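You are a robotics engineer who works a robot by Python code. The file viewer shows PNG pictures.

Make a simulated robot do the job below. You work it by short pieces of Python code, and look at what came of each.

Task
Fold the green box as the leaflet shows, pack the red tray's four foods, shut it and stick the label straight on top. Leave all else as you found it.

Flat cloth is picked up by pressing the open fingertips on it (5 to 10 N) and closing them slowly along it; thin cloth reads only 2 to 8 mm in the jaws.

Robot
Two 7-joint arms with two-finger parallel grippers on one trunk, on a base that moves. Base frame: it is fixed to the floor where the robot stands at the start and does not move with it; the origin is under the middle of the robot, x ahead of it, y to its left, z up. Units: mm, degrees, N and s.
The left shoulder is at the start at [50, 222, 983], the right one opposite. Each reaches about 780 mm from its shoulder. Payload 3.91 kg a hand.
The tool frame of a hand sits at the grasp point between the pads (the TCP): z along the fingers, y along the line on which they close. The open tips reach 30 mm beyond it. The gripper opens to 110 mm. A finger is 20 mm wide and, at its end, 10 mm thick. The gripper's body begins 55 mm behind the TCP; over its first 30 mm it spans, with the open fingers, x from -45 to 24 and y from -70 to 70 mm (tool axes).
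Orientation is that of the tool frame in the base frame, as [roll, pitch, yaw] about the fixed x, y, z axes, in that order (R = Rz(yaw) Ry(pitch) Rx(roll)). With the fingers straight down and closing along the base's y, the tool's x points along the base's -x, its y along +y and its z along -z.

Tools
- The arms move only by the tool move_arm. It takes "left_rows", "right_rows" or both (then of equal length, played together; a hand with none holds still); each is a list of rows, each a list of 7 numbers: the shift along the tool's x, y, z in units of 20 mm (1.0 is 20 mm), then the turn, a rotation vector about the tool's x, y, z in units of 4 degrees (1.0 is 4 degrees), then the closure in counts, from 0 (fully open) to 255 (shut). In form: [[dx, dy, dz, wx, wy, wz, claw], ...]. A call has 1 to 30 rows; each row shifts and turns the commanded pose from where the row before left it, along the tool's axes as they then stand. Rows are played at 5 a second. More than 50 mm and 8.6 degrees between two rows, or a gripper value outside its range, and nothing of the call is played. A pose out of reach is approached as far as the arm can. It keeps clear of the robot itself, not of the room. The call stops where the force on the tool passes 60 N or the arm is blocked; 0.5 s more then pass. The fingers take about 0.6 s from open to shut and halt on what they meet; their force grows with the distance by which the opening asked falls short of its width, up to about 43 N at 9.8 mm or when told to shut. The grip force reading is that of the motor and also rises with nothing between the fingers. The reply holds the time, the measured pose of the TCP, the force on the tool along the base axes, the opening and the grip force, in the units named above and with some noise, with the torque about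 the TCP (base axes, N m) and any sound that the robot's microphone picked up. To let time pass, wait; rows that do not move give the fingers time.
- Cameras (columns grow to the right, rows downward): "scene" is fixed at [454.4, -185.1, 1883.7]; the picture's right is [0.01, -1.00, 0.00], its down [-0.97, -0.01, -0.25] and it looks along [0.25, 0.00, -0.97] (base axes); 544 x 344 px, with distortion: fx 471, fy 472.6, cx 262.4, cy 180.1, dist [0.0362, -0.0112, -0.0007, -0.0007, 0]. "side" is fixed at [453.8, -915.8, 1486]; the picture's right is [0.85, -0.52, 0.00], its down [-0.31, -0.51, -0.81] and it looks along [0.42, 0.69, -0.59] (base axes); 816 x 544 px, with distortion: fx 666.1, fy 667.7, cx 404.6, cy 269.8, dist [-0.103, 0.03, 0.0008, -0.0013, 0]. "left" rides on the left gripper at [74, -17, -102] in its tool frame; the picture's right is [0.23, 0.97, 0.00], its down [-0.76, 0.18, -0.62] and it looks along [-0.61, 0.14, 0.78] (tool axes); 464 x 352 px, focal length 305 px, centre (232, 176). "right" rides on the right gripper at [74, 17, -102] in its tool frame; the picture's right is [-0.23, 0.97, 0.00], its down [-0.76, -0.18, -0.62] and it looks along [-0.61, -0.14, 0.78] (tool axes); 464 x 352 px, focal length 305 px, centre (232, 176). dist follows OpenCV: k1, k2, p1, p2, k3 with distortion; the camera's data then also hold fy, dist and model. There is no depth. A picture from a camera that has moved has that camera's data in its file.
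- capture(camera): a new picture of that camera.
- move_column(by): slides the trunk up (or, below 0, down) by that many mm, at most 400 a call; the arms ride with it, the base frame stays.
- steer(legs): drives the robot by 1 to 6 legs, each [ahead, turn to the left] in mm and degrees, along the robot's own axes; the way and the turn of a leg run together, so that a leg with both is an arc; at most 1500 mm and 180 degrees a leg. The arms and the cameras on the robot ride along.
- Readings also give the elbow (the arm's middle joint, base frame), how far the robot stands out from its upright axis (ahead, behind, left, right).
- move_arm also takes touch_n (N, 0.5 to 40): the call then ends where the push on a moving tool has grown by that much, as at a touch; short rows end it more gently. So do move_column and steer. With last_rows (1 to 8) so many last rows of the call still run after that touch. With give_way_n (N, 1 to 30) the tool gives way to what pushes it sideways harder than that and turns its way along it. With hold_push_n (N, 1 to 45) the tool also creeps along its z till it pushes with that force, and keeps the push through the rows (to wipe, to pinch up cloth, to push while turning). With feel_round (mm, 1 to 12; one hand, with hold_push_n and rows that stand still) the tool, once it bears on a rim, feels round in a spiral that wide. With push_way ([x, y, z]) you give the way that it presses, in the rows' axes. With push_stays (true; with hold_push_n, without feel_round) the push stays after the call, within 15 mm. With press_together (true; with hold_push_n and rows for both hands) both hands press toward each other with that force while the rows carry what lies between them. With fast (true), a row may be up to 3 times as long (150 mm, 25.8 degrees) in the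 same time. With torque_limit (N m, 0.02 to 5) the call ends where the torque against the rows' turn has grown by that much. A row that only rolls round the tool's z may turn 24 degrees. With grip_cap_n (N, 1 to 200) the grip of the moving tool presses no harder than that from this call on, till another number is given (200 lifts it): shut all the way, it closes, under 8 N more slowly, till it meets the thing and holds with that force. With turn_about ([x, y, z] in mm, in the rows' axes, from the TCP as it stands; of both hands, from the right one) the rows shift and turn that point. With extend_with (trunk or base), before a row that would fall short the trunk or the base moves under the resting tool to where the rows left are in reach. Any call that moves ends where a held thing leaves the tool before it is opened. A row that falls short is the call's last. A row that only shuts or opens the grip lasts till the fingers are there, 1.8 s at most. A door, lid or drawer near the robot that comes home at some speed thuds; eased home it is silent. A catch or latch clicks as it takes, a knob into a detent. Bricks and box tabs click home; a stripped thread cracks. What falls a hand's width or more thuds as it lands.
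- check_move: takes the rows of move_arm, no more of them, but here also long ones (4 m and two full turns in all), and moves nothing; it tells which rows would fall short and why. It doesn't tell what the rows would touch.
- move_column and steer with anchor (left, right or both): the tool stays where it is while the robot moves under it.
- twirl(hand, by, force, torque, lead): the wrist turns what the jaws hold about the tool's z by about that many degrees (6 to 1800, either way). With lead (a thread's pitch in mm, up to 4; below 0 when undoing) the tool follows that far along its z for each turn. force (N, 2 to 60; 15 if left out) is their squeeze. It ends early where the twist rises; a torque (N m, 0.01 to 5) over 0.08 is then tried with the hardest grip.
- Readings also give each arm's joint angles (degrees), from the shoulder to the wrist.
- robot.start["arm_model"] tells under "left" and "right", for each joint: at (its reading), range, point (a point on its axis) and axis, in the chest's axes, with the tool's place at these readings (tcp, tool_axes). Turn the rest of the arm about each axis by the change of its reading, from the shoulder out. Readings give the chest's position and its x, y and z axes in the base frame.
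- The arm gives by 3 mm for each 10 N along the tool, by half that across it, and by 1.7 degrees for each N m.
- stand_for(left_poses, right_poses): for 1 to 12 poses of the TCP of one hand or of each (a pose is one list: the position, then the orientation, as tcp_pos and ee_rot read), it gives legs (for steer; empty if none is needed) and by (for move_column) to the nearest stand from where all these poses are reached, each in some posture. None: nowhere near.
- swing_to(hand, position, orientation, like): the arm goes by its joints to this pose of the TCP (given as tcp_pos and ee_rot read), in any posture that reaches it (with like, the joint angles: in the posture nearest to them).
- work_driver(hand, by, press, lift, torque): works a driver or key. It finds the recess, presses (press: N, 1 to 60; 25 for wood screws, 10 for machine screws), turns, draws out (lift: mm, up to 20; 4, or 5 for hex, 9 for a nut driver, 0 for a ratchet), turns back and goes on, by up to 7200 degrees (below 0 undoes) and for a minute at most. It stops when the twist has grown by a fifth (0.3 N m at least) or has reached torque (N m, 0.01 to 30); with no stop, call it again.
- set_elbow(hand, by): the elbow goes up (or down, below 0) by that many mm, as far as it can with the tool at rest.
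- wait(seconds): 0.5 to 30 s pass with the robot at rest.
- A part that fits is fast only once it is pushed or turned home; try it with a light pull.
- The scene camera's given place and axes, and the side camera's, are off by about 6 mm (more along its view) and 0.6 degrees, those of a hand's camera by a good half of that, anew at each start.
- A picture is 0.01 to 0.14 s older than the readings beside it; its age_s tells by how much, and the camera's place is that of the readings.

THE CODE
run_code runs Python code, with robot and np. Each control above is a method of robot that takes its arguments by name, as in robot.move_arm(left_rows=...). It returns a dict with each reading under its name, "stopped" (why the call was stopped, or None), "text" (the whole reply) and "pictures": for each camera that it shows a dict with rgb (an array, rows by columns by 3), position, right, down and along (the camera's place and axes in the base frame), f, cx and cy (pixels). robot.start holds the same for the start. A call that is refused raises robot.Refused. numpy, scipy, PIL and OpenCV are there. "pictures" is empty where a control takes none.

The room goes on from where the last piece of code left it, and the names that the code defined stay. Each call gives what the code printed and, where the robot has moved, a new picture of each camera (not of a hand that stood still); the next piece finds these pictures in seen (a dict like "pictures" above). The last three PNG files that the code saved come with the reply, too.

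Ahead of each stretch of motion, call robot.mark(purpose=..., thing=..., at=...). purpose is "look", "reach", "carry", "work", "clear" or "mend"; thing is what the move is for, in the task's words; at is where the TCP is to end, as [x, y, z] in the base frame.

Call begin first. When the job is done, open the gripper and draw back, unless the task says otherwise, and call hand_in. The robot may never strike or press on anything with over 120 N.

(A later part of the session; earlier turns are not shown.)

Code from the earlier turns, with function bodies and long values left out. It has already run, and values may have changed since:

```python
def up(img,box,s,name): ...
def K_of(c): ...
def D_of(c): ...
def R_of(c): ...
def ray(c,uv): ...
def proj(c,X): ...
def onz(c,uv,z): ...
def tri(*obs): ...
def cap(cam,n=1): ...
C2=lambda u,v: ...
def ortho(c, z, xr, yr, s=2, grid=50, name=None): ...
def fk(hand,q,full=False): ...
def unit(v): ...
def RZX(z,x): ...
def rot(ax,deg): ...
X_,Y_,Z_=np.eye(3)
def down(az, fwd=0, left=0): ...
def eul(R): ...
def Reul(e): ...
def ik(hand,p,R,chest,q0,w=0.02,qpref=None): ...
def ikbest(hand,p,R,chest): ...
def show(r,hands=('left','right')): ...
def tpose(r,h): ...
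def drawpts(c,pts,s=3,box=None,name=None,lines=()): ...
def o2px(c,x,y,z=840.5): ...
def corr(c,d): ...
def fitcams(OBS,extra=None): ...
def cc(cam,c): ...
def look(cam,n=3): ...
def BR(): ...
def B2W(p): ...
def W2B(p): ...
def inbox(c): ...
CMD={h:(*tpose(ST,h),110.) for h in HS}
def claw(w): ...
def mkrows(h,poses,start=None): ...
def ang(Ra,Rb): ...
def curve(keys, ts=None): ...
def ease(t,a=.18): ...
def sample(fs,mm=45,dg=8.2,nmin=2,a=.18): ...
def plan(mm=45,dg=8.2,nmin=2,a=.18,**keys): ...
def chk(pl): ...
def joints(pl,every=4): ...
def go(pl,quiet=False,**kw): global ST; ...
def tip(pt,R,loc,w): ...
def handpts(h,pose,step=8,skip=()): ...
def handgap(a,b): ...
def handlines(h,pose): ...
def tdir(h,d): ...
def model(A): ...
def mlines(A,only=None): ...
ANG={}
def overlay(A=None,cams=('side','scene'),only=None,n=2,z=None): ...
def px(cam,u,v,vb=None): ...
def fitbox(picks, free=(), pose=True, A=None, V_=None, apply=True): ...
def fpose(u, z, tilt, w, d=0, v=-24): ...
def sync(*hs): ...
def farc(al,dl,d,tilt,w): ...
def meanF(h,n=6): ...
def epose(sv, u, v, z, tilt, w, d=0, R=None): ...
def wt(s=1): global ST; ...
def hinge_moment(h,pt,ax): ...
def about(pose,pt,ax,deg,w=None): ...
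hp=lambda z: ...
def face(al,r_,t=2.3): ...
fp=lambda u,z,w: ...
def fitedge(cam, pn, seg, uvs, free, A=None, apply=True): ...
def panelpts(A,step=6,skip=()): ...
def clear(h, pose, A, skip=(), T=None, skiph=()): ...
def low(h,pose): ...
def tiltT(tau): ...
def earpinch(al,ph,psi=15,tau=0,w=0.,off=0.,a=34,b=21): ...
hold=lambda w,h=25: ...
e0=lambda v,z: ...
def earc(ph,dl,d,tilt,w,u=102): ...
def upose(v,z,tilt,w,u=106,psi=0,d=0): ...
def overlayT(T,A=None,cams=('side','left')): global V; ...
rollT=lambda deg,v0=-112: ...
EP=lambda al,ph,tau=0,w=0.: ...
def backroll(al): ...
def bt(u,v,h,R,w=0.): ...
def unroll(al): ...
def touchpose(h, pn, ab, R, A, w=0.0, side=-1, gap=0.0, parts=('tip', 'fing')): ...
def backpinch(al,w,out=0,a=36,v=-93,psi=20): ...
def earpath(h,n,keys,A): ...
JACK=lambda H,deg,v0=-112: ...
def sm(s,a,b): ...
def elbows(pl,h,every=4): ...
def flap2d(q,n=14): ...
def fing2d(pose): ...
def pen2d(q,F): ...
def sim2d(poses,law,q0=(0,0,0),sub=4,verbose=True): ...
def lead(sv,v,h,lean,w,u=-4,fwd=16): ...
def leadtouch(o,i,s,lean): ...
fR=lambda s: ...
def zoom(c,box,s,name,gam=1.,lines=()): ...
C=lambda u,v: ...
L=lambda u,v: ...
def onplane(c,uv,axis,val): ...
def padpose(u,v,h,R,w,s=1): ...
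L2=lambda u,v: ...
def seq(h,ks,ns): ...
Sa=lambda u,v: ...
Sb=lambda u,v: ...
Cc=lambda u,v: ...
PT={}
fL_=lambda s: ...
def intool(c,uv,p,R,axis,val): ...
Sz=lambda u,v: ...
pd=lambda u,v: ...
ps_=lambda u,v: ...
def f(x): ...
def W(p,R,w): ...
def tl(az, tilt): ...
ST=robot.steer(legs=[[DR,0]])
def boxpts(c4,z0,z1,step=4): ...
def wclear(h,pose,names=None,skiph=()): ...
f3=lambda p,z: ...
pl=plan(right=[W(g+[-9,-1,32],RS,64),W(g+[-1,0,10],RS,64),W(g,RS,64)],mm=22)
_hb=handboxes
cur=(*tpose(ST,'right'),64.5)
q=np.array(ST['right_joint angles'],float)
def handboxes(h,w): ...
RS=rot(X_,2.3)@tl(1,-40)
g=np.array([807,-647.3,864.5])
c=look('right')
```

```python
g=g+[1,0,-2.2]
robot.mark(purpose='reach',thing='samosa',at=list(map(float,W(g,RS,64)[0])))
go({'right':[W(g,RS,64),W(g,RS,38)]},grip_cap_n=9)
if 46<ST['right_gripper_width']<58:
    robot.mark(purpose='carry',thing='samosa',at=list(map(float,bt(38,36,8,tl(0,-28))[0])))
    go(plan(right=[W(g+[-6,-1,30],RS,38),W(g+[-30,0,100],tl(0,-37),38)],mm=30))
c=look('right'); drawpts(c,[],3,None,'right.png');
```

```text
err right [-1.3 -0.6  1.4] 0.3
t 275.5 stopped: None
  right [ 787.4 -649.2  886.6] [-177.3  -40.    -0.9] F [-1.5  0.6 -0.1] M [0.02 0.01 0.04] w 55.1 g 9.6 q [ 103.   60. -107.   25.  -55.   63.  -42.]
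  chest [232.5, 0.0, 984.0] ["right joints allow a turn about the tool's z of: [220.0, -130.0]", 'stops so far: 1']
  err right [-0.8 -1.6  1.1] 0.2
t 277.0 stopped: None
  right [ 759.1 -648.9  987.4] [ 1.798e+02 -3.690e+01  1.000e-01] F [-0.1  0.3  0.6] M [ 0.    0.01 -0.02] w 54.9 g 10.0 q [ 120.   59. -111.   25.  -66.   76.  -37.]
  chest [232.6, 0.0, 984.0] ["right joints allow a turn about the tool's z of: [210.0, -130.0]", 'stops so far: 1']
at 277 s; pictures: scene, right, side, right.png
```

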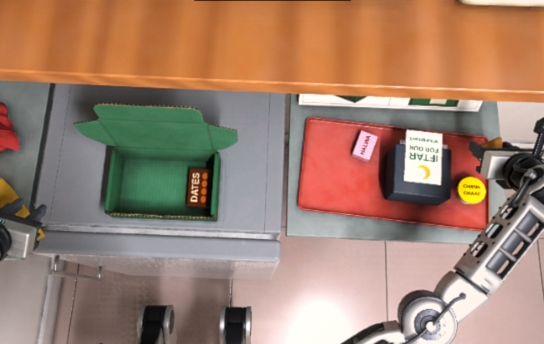

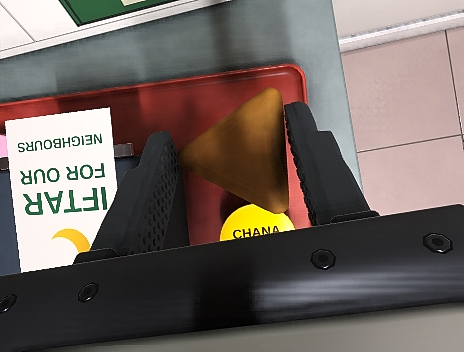

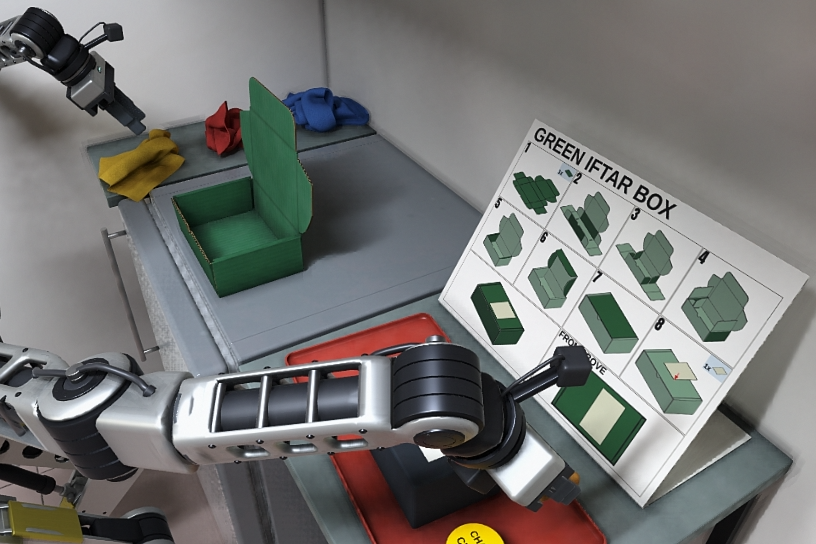

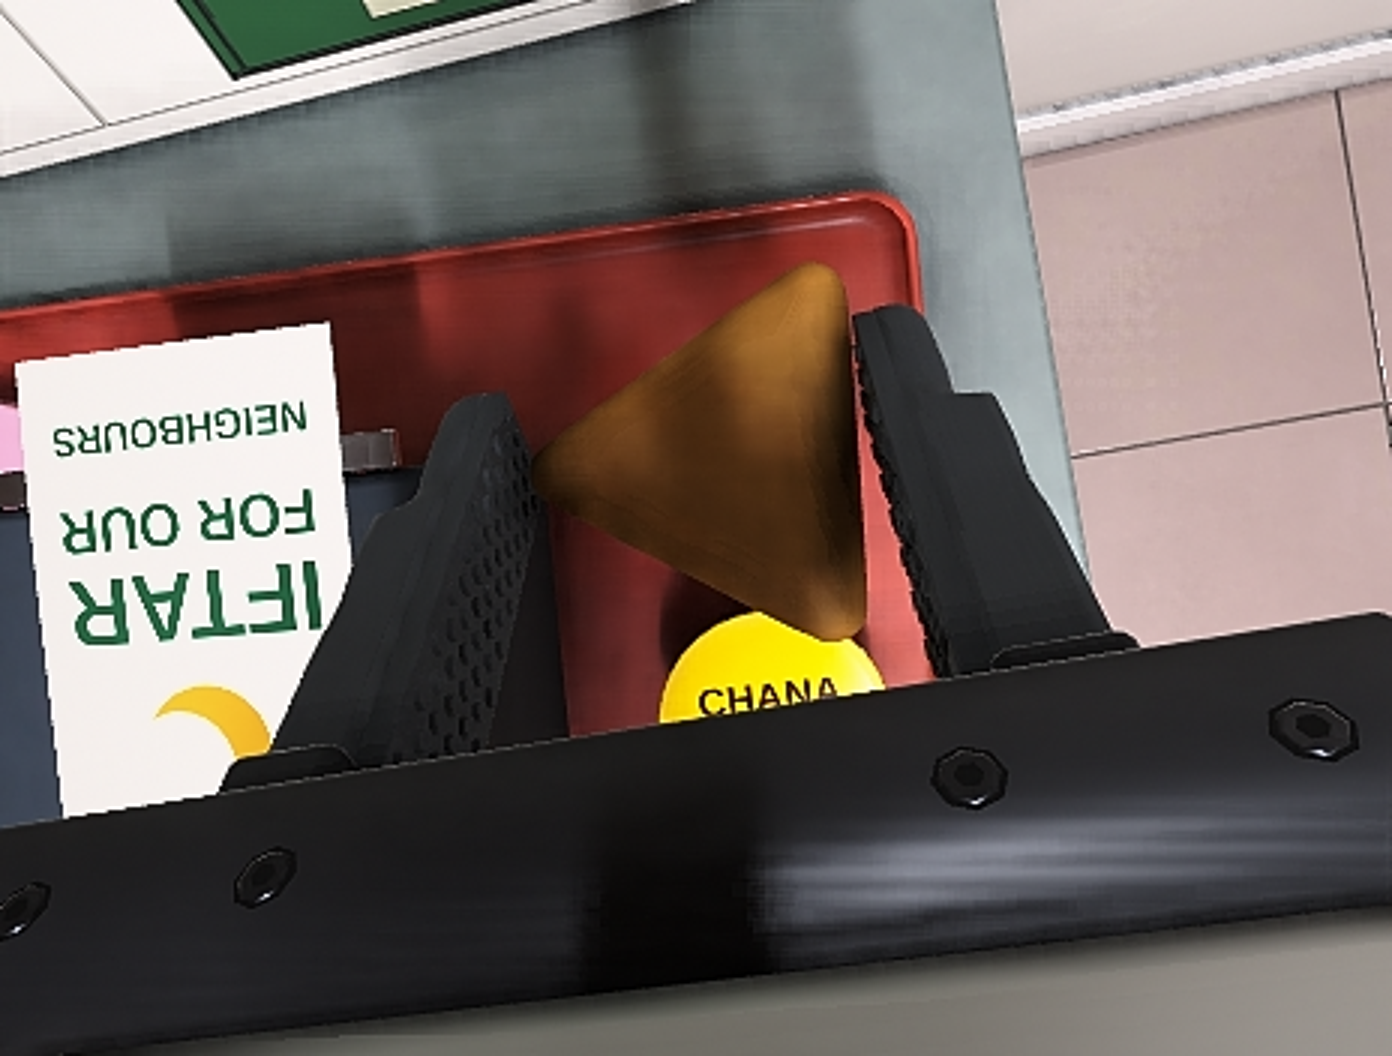

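```python
ANG['F']=90
RP=rot(X_,2)@tl(0,-36)
fin=bt(42,36,10,RP,38)
kr=[W([745,-540,985],tl(0,-36),38),W([715,-300,985],tl(0,-36),38),bt(25,-60,112,RP,38),bt(38,28,96,RP,38),bt(42,36,62,RP,38),bt(42,36,30,RP,38)]
pl=plan(right=kr); chk(pl)
print(min(clear('right',p,ANG)[0] for p in pl['right']),min(wclear('right',p)[0] for p in pl['right']),clear('right',(fin[0],fin[1],66),ANG), min(handgap(CMD['left'],p) for p in pl['right'][::3]))
elbows(pl,'right',6)
assert min(clear('right',p,ANG)[0] for p in pl['right'])[0]>5
go(pl)
V=overlay(cams=('side','right'))
```

```text
25 rows: every row is in reach
(21.6, 'B', 'tip') (36.6, 'disp', 'tip') [(2.8, 'base', 'tip'), (8.8, 'F', 'rear'), (8.8, 'iL', 'wide')] 82.36179965327209
right 0 elbow [ 425. -473. 1061.] wrist [ 644. -643. 1139.] [ 121.   61. -112.   29.  -68.   75.  -34.] 0.0
right 6 elbow [ 344. -508. 1041.] wrist [ 604. -477. 1163.] [ 138.   77. -113.   89.  -87.   79.   10.] 0.0
right 12 elbow [ 403. -467. 1105.] wrist [ 586. -251. 1162.] [ 137.   59. -111.  114.  -89.   78.   54.] 0.0
right 18 elbow [ 504. -301. 1168.] wrist [ 589.  -27. 1141.] [ 131.   19. -106.  103.  -88.   74.   85.] 0.0
right 24 elbow [ 539. -218. 1136.] wrist [ 607.   52. 1060.] [ 122.    3. -110.   93.  -95.   69.   94.] 0.0
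  err right [-1.2 -0.4  1.2] 0.5
t 282.4 stopped: None
  right [717.6  55.2 908.1] [-177.7  -35.9   -1.9] F [ 0.6 -0.6 -0.3] M [ 0.   -0.01  0.01] w 54.9 g 9.6 q [ 126.    2. -114.   93.  -92.   65.   94.]
  chest [231.7, 0.3, 984.3] ["right joints allow a turn about the tool's z of: [80.0, -260.0]", 'stops so far: 1']
at 282 s; pictures: scene, right, side, side.png, right.png
```

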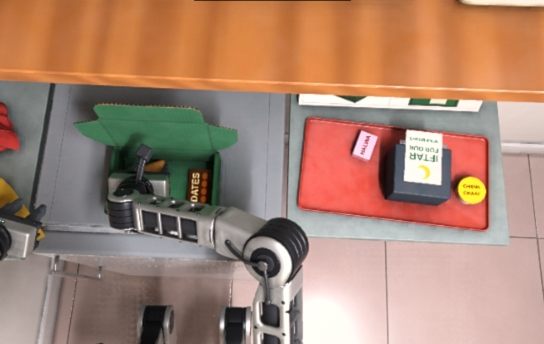

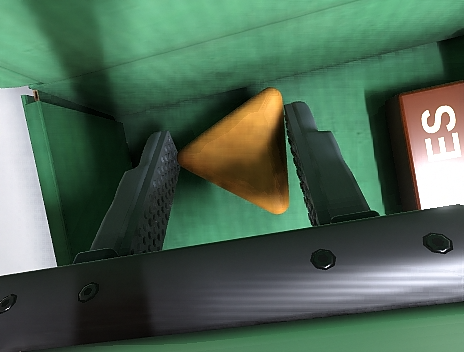

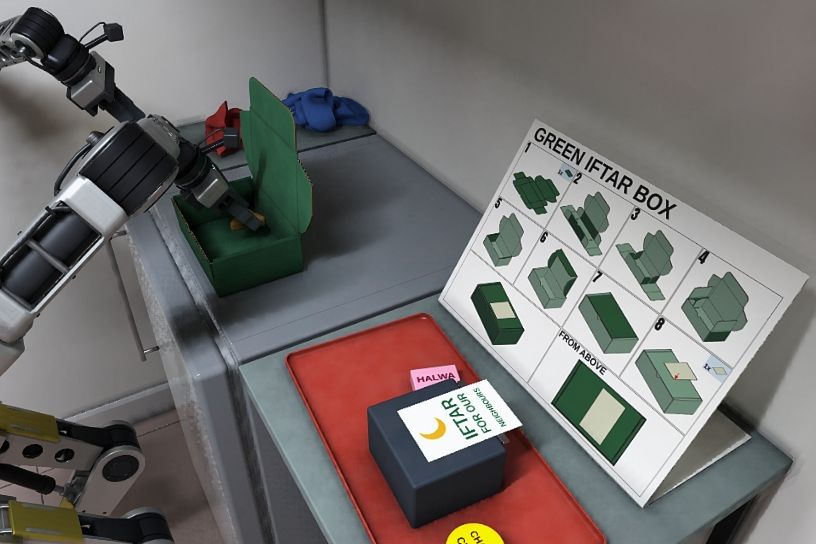

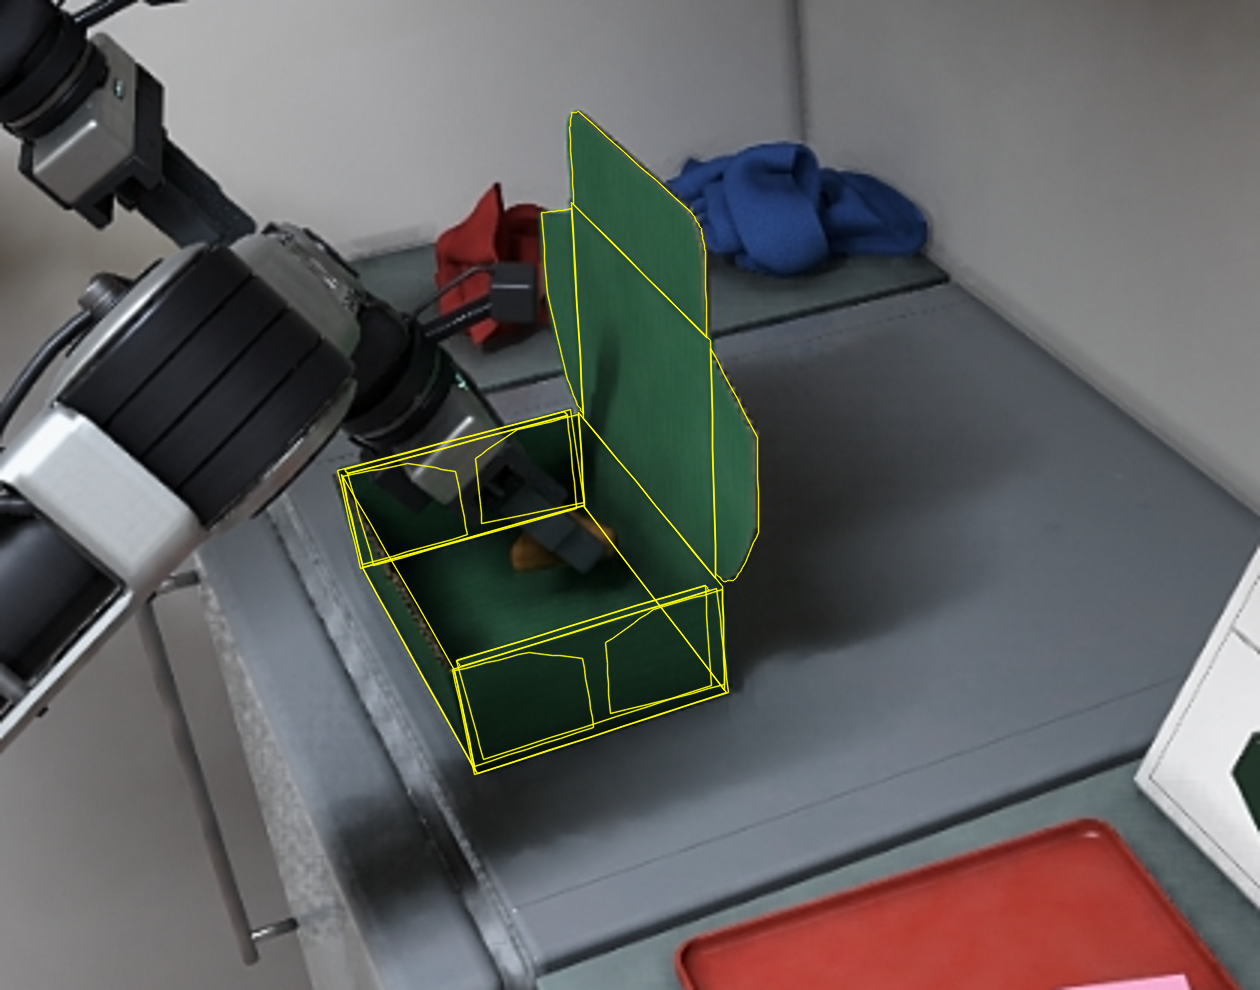

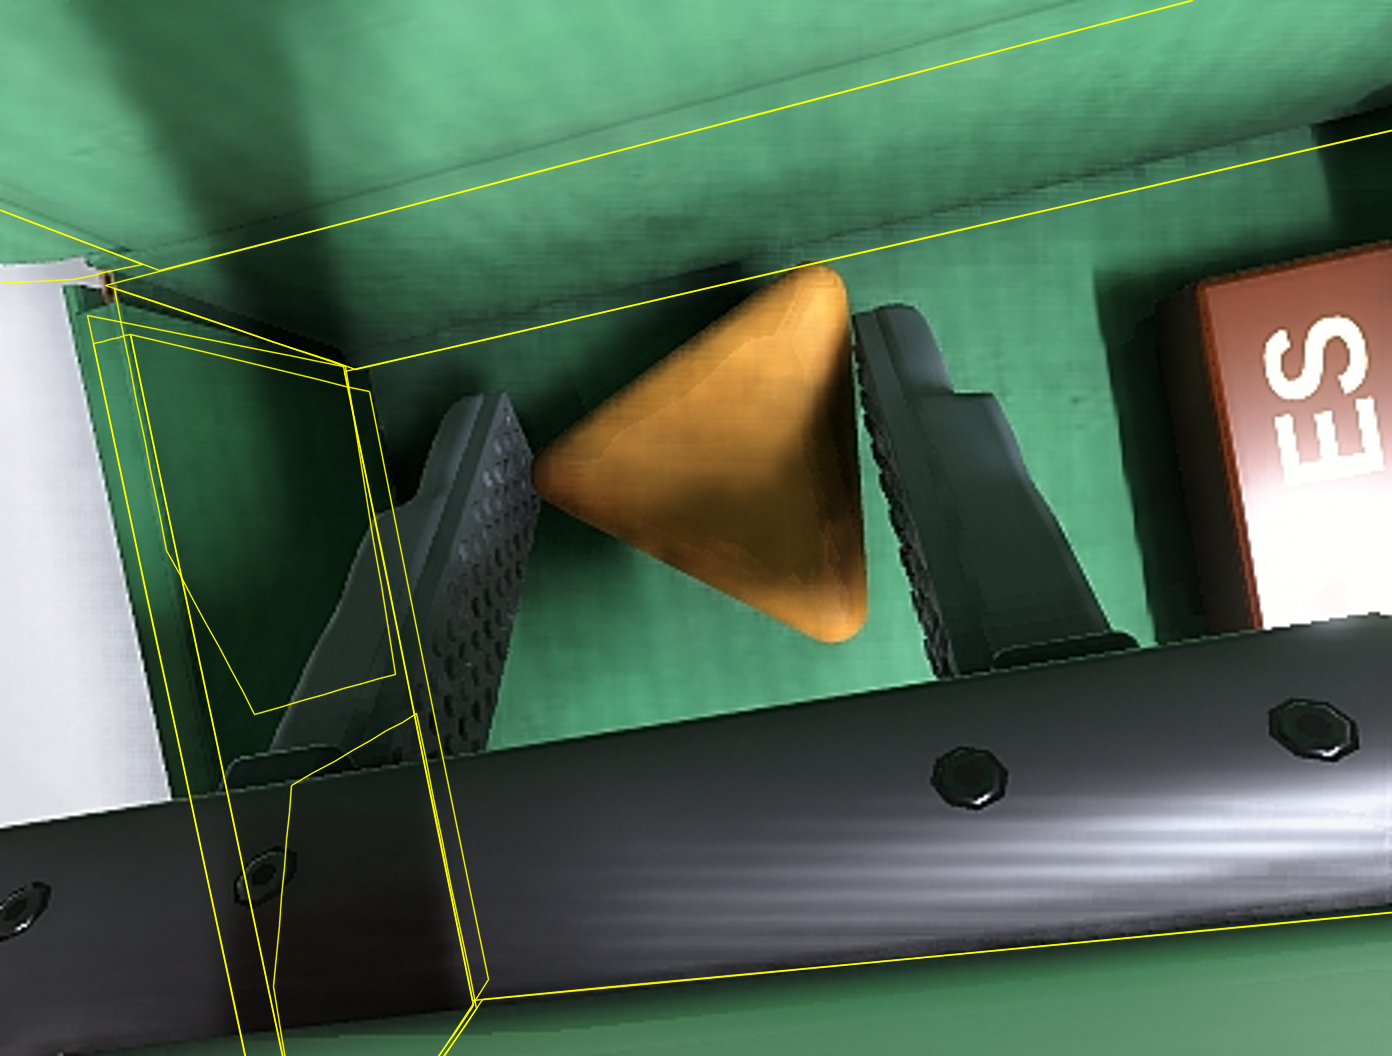

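```python
go(plan(right=[bt(46,37,9,RP,38)],mm=12))
assert not ST['stopped'] and np.linalg.norm(ST['right_wrist_force'])<10
robot.mark(purpose='clear',thing='samosa',at=list(map(float,bt(36,34,96,RP)[0])))
go({'right':[bt(46,37,9.5,RP,68)]})
RC=tl(-3,-16)
robot.mark(purpose='reach',thing='chana chaat',at=list(map(float,W([707,-644,868],RC,74)[0])))
kr=[bt(43,37,45,RP,68),bt(32,30,96,RP,70),bt(10,-80,116,tl(0,-33),74),W([690,-330,985],tl(0,-25),74),W([690,-590,975],RC,74),W([694,-645,932],RC,74)]
pl=plan(right=kr); chk(pl)
print(min(clear('right',p,ANG)[0] for p in pl['right']),min(wclear('right',p)[0] for p in pl['right']))
print(wclear('right',W([707,-644,868],RC,74),['disp']))
assert min(clear('right',p,ANG)[0] for p in pl['right'])[0]>3 and min(wclear('right',p)[0] for p in pl['right'])[0]>8
go(pl)
V=overlay(cams=('scene',)); c=look('right'); V['right']=c
circ=lambda x,y,z,r:[[x+r*np.cos(a),y+r*np.sin(a),z] for a in np.linspace(0,2*np.pi,25)]
drawpts(c,[],3,None,'right.png',[circ(704,-643.5,884.2,30.4),[PT['disp NL'],PT['disp NR'],PT['disp FR'],PT['disp FL']]]);
```

```text
err right [-1.2  0.3  1.8] 0.3
t 283.0 stopped: None
  right [721.6  56.8 887.7] [-177.7  -35.9   -2.1] F [-0.5  0.   0.9] M [ 0.01 -0.04 -0.04] w 54.9 g 9.7 q [ 123.    1. -115.   93.  -94.   64.   96.]
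  chest [231.6, 0.4, 984.3] ["right joints allow a turn about the tool's z of: [80.0, -260.0]", 'stops so far: 1']
  err right [-1.5  0.3  0.8] 0.2
t 283.8 stopped: None
  right [721.3  56.8 887.2] [-177.7  -36.1   -2.5] F [ 0.3 -0.1 -0.6] M [-0.01  0.01  0.01] w 68.0 g 0.0 q [ 123.    0. -116.   93.  -94.   64.   96.]
  chest [231.7, 0.3, 984.3] ["right joints allow a turn about the tool's z of: [80.0, -260.0]", 'stops so far: 1']
27 rows: every row is in reach
(6.1, 'base', 'tip') (14.9, 'disp', 'tip')
[(7.7, 'disp', 'fing')]
  err right [-0.3 -0.8  1. ] 0.4
t 289.6 stopped: None
  right [ 685.4 -645.4  961.8] [-179.9  -16.1   -2.7] F [ 0.   0.6 -0.3] M [-0.02 -0.01  0.  ] w 74.0 g 0.0 q [ 126.   64. -117.   36.  -78.   92.  -28.]
  chest [233.5, -0.7, 986.8] ["right joints allow a turn about the tool's z of: [200.0, -140.0]", 'stops so far: 1']
at 290 s; pictures: scene, right, side, scene.png, right.png
```

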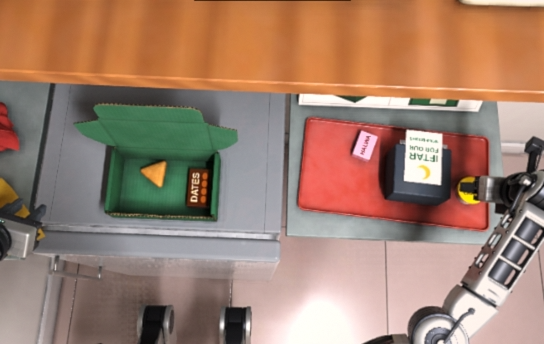

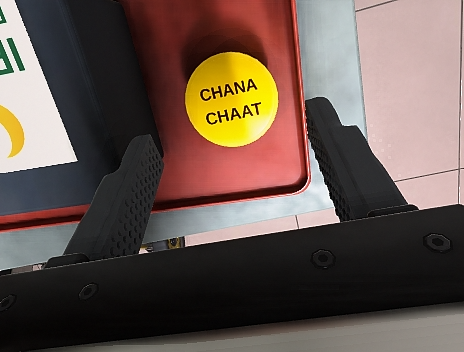

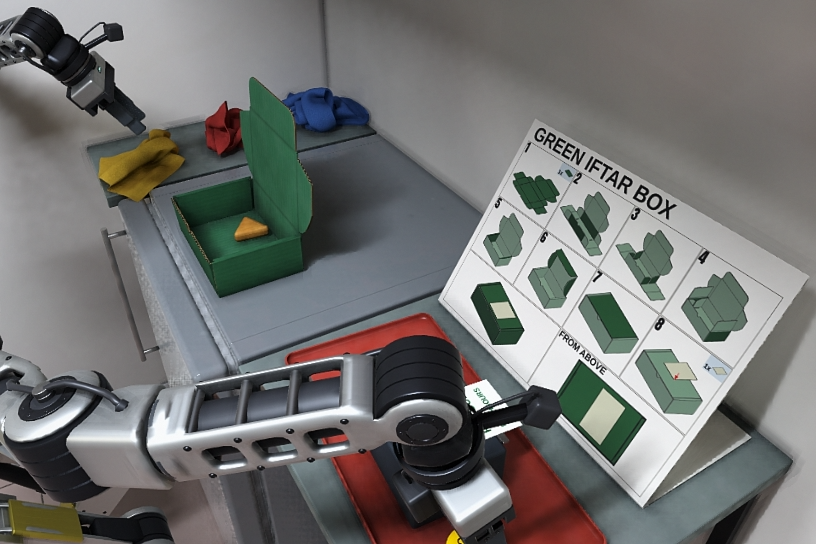

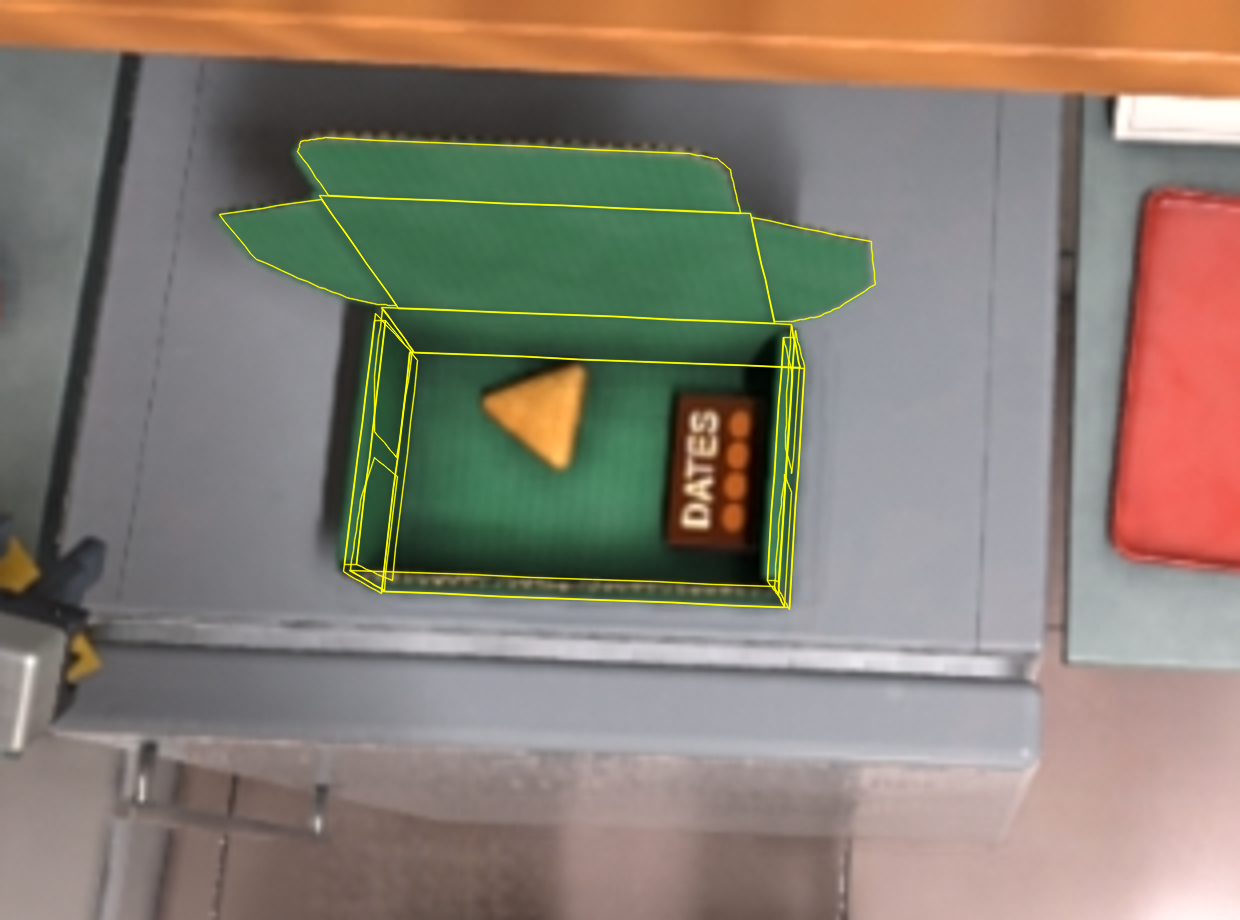

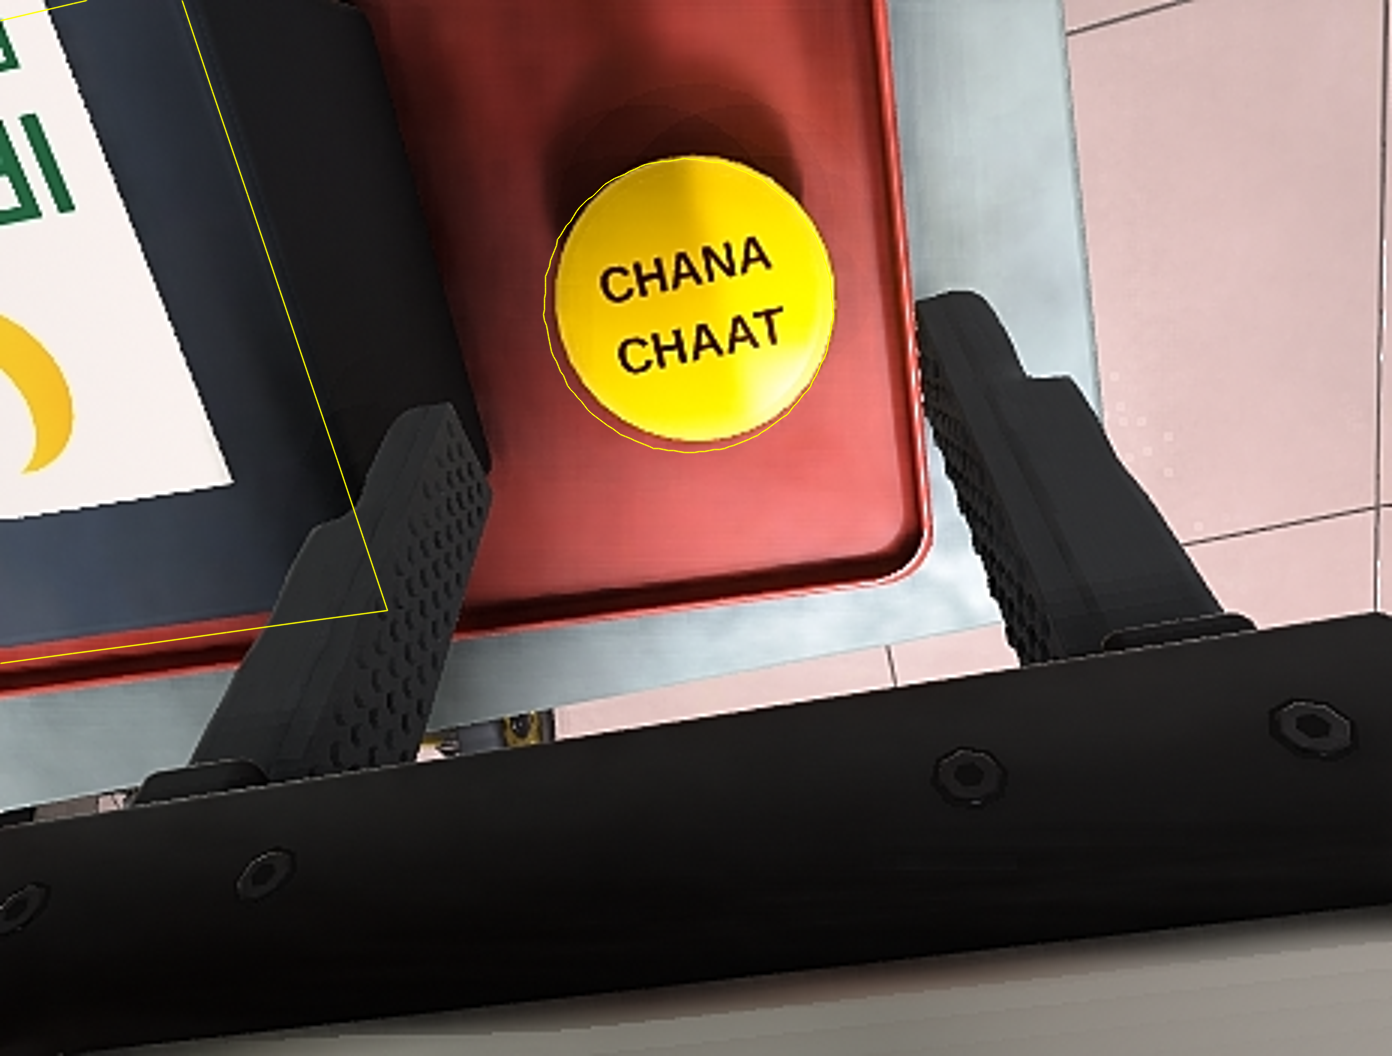

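```python
g=np.array([708.5,-644.3,868.])
go(plan(right=[W(g+[-5,0,28],RC,71),W(g,RC,71)],mm=22))
assert not ST['stopped'] and np.linalg.norm(ST['right_wrist_force'])<5
go({'right':[W(g,RC,44)]},grip_cap_n=10)
assert 52<ST['right_gripper_width']<64
RP=tl(0,-16)
robot.mark(purpose='carry',thing='chana chaat',at=list(map(float,bt(-18,50,13.5,RP)[0])))
kr=[W(g+[-4,0,35],RC,44),W(g+[-18,8,100],RC,44),W([682,-500,985],RP,44),W([675,-250,975],RP,44),bt(-18,-20,108,RP,44),bt(-18,46,92,RP,44),bt(-18,50,62,RP,44),bt(-18,50,42,RP,44)]
pl=plan(right=kr); chk(pl)
wd=lambda p,w:(p[0],p[1],w)
a=min(clear('right',wd(p,60),ANG)[0] for p in pl['right']); print(a,min(wclear('right',wd(p,60),['disp','label'])[0] for p in pl['right']),clear('right',bt(-18,50,13,RP,69),ANG), min(handgap(CMD['left'],p) for p in pl['right'][::3]))
assert a[0]>5
go(pl)
V=overlay(cams=('scene','right'))
```

```text
err right [-1.7 -2.   1.4] 0.2
t 290.9 stopped: None
  right [ 698.5 -645.9  898.2] [-179.8  -16.    -3.1] F [ 0.5 -0.8 -0.8] M [-0.01 -0.01  0.  ] w 70.8 g 0.0 q [ 117.   67. -116.   40.  -76.   83.  -25.]
  chest [233.5, -0.6, 986.8] ["right joints allow a turn about the tool's z of: [200.0, -140.0]", 'stops so far: 1']
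  err right [-1.6 -2.   1.6] 0.1
t 292.0 stopped: None
  right [ 698.6 -645.9  898.4] [180.  -16.1  -3.1] F [0.  0.2 0. ] M [-0.02 -0.01  0.  ] w 58.1 g 9.9 q [ 117.   67. -116.   40.  -76.   83.  -25.]
  chest [233.5, -0.7, 986.8] ["right joints allow a turn about the tool's z of: [200.0, -140.0]", 'stops so far: 1']
29 rows: every row is in reach
(6.4, 'iL', 'fing') (14.9, 'disp', 'fing') [(1.9, 'iL', 'fing'), (3.3, 'sL', 'fing'), (8.3, 'eFL', 'fing')] 62.61194876178213
  err right [-2.3 -0.3  1.5] 0.3
t 298.2 stopped: None
  right [666.1  71.  924.9] [-179.9  -15.9   -0.8] F [-0.4 -0.4 -0.9] M [-0.03 -0.01  0.  ] w 58.1 g 9.9 q [ 127.   -1. -110.   85.  -66.   73.   79.]
  chest [232.1, -0.8, 985.0] ["right joints allow a turn about the tool's z of: [120.0, -250.0]", 'stops so far: 1']
at 298 s; pictures: scene, right, side, scene.png, right.png
```

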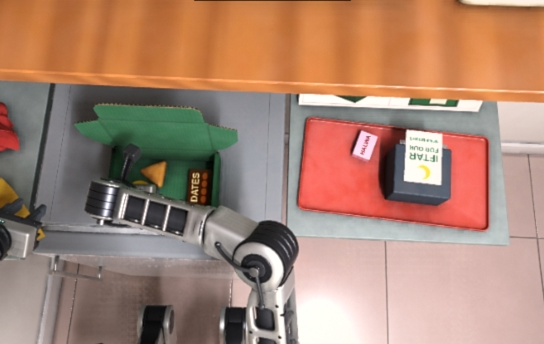

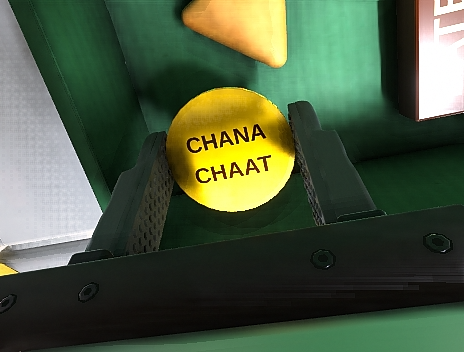

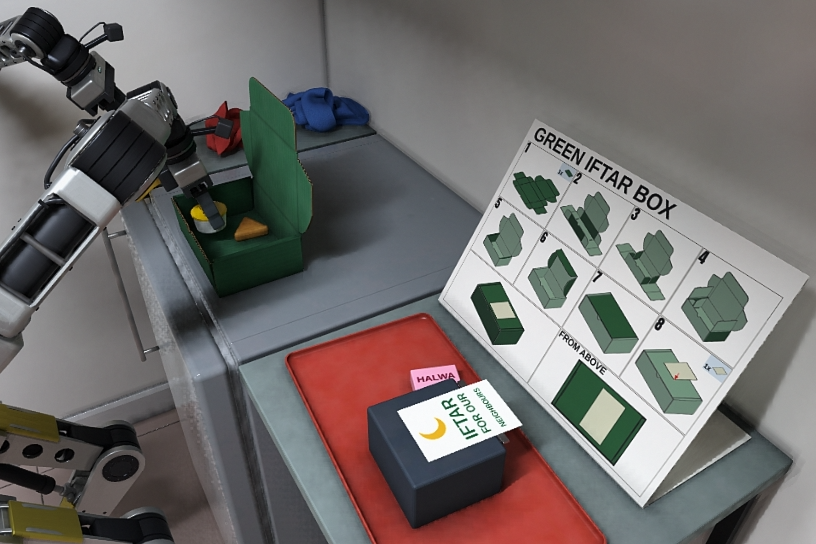

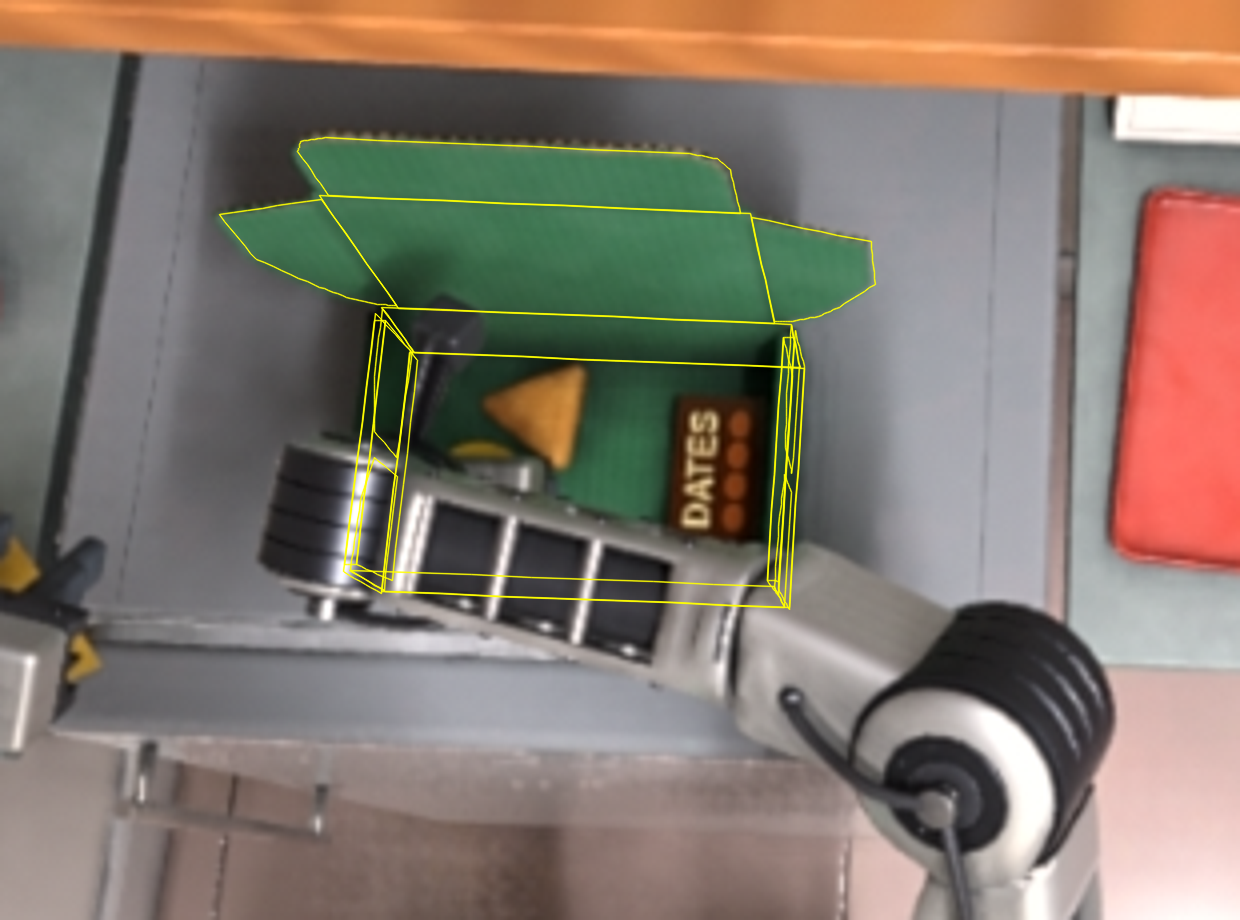

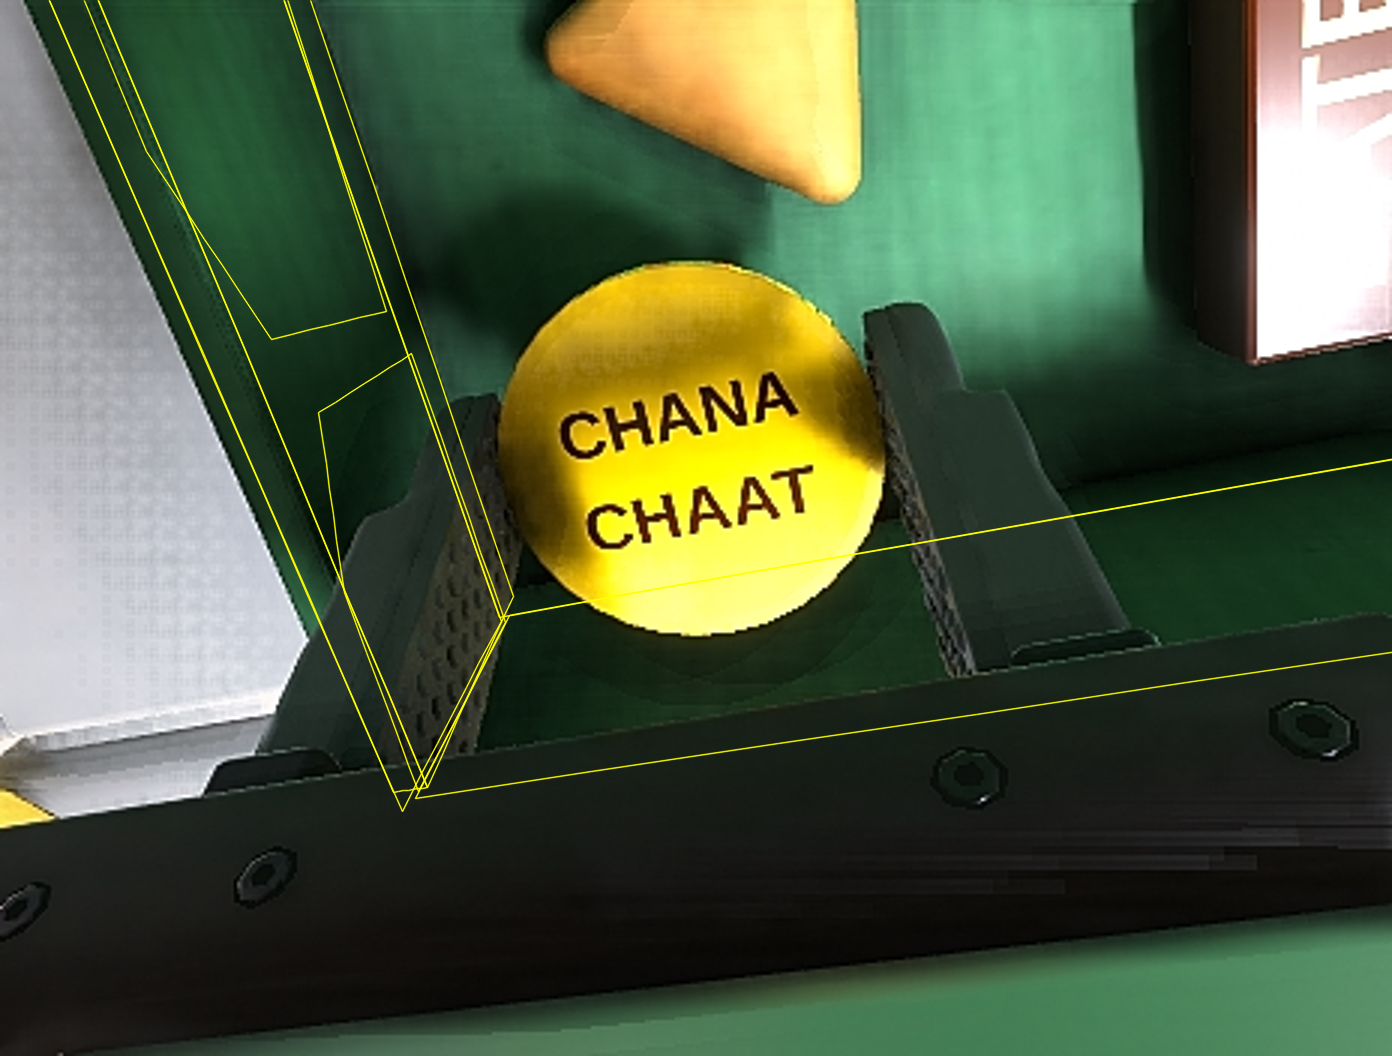

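```python
c=V['right']
A_=onplane(c,np.array((560,80))/3,2,12); C_=onplane(c,np.array((815,200))/3,2,12); n_=unit(np.array([-(A_-C_)[1],(A_-C_)[0],0]))
print(A_.round(1),C_.round(1),'gap',abs(n_@(np.array([-20.5,50,12])-C_))-29.3,'dates edge',onplane(c,np.array((1253,360))/3,2,21).round(1))
go(plan(right=[bt(-16,50,13.2,RP,44)],mm=14))
assert not ST['stopped'] and np.linalg.norm(ST['right_wrist_force'])<10
robot.mark(purpose='clear',thing='chana chaat',at=list(map(float,bt(-18,46,92,RP)[0])))
go({'right':[bt(-16,50,13.8,RP,67)]})
RH=down(70)
robot.mark(purpose='reach',thing='halwa',at=[802,-419,891])
kr=[bt(-18,50,50,RP,67),bt(-20,42,94,RP,70),bt(-22,-70,114,tl(25,-12),76),W([725,-260,972],tl(55,-5),78),W([790,-400,952],RH,78),W([800,-417,918],RH,78)]
pl=plan(right=kr); chk(pl)
a=min(clear('right',p,ANG)[0] for p in pl['right']); b=min(wclear('right',p,['disp','label','lip'])[0] for p in pl['right']); print(a,b,wclear('right',W([802,-419,861],RH,78),['disp','label','lip']))
assert a[0]>1 and b[0]>8
go(pl)
V=overlay(cams=('scene',)); c=look('right'); V['right']=c
HAL=np.array([[779,-390,873],[837.5,-411,873],[824.5,-448.7,873],[766.2,-427.1,873],[779,-390,873]])
drawpts(c,[],3,None,'right.png',[HAL,[PT['disp NL'],PT['disp FL'],PT['disp FR']],[PT['labNL'],PT['labFL'],PT['labFR']]]);
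```

```text
[36.2 64.1 12. ] [ 7.3 24.6 12. ] gap 8.15093282392213 dates edge [-35.  -45.5  21. ]
  err right [-1.7 -0.3  2.2] 0.3
t 299.1 stopped: None
  right [668.7  71.  896.8] [-179.9  -15.9   -0.8] F [0.9 0.2 1.1] M [0.03 0.   0.02] w 58.1 g 10.4 q [ 125.   -2. -112.   86.  -68.   70.   81.]
  chest [232.1, -0.8, 985.0] ["right joints allow a turn about the tool's z of: [120.0, -250.0]", 'stops so far: 1']
  err right [-2.  -0.4  1.4] 0.3
t 299.7 stopped: None
  right [668.4  70.9 896.6] [-179.8  -16.    -0.8] F [-0.7  0.   0.9] M [-0.01 -0.02 -0.04] w 67.1 g 0.0 q [ 125.   -2. -112.   86.  -68.   70.   81.]
  chest [232.1, -0.8, 984.9] ["right joints allow a turn about the tool's z of: [120.0, -250.0]", 'stops so far: 1']
22 rows: every row is in reach
(2.9, 'iL', 'fing') (55.0, 'lip', 'tip') [(26.5, 'disp', 'body'), (30.1, 'lip', 'body'), (34.4, 'label', 'body')]
  err right [-1.2  0.  -0.4] 0.2
t 304.5 stopped: None
  right [ 798.8 -417.   947.6] [ 1.798e+02 -1.000e-01  7.000e+01] F [-1.1 -0.9 -0.5] M [0.02 0.   0.01] w 77.2 g 0.1 q [ 111.   36. -106.   34.  -78.  102.  -73.]
  chest [232.5, 0.7, 987.8] ["right joints allow a turn about the tool's z of: [250.0, -100.0]", 'stops so far: 1']
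at 304 s; pictures: scene, right, side, scene.png, right.png
```

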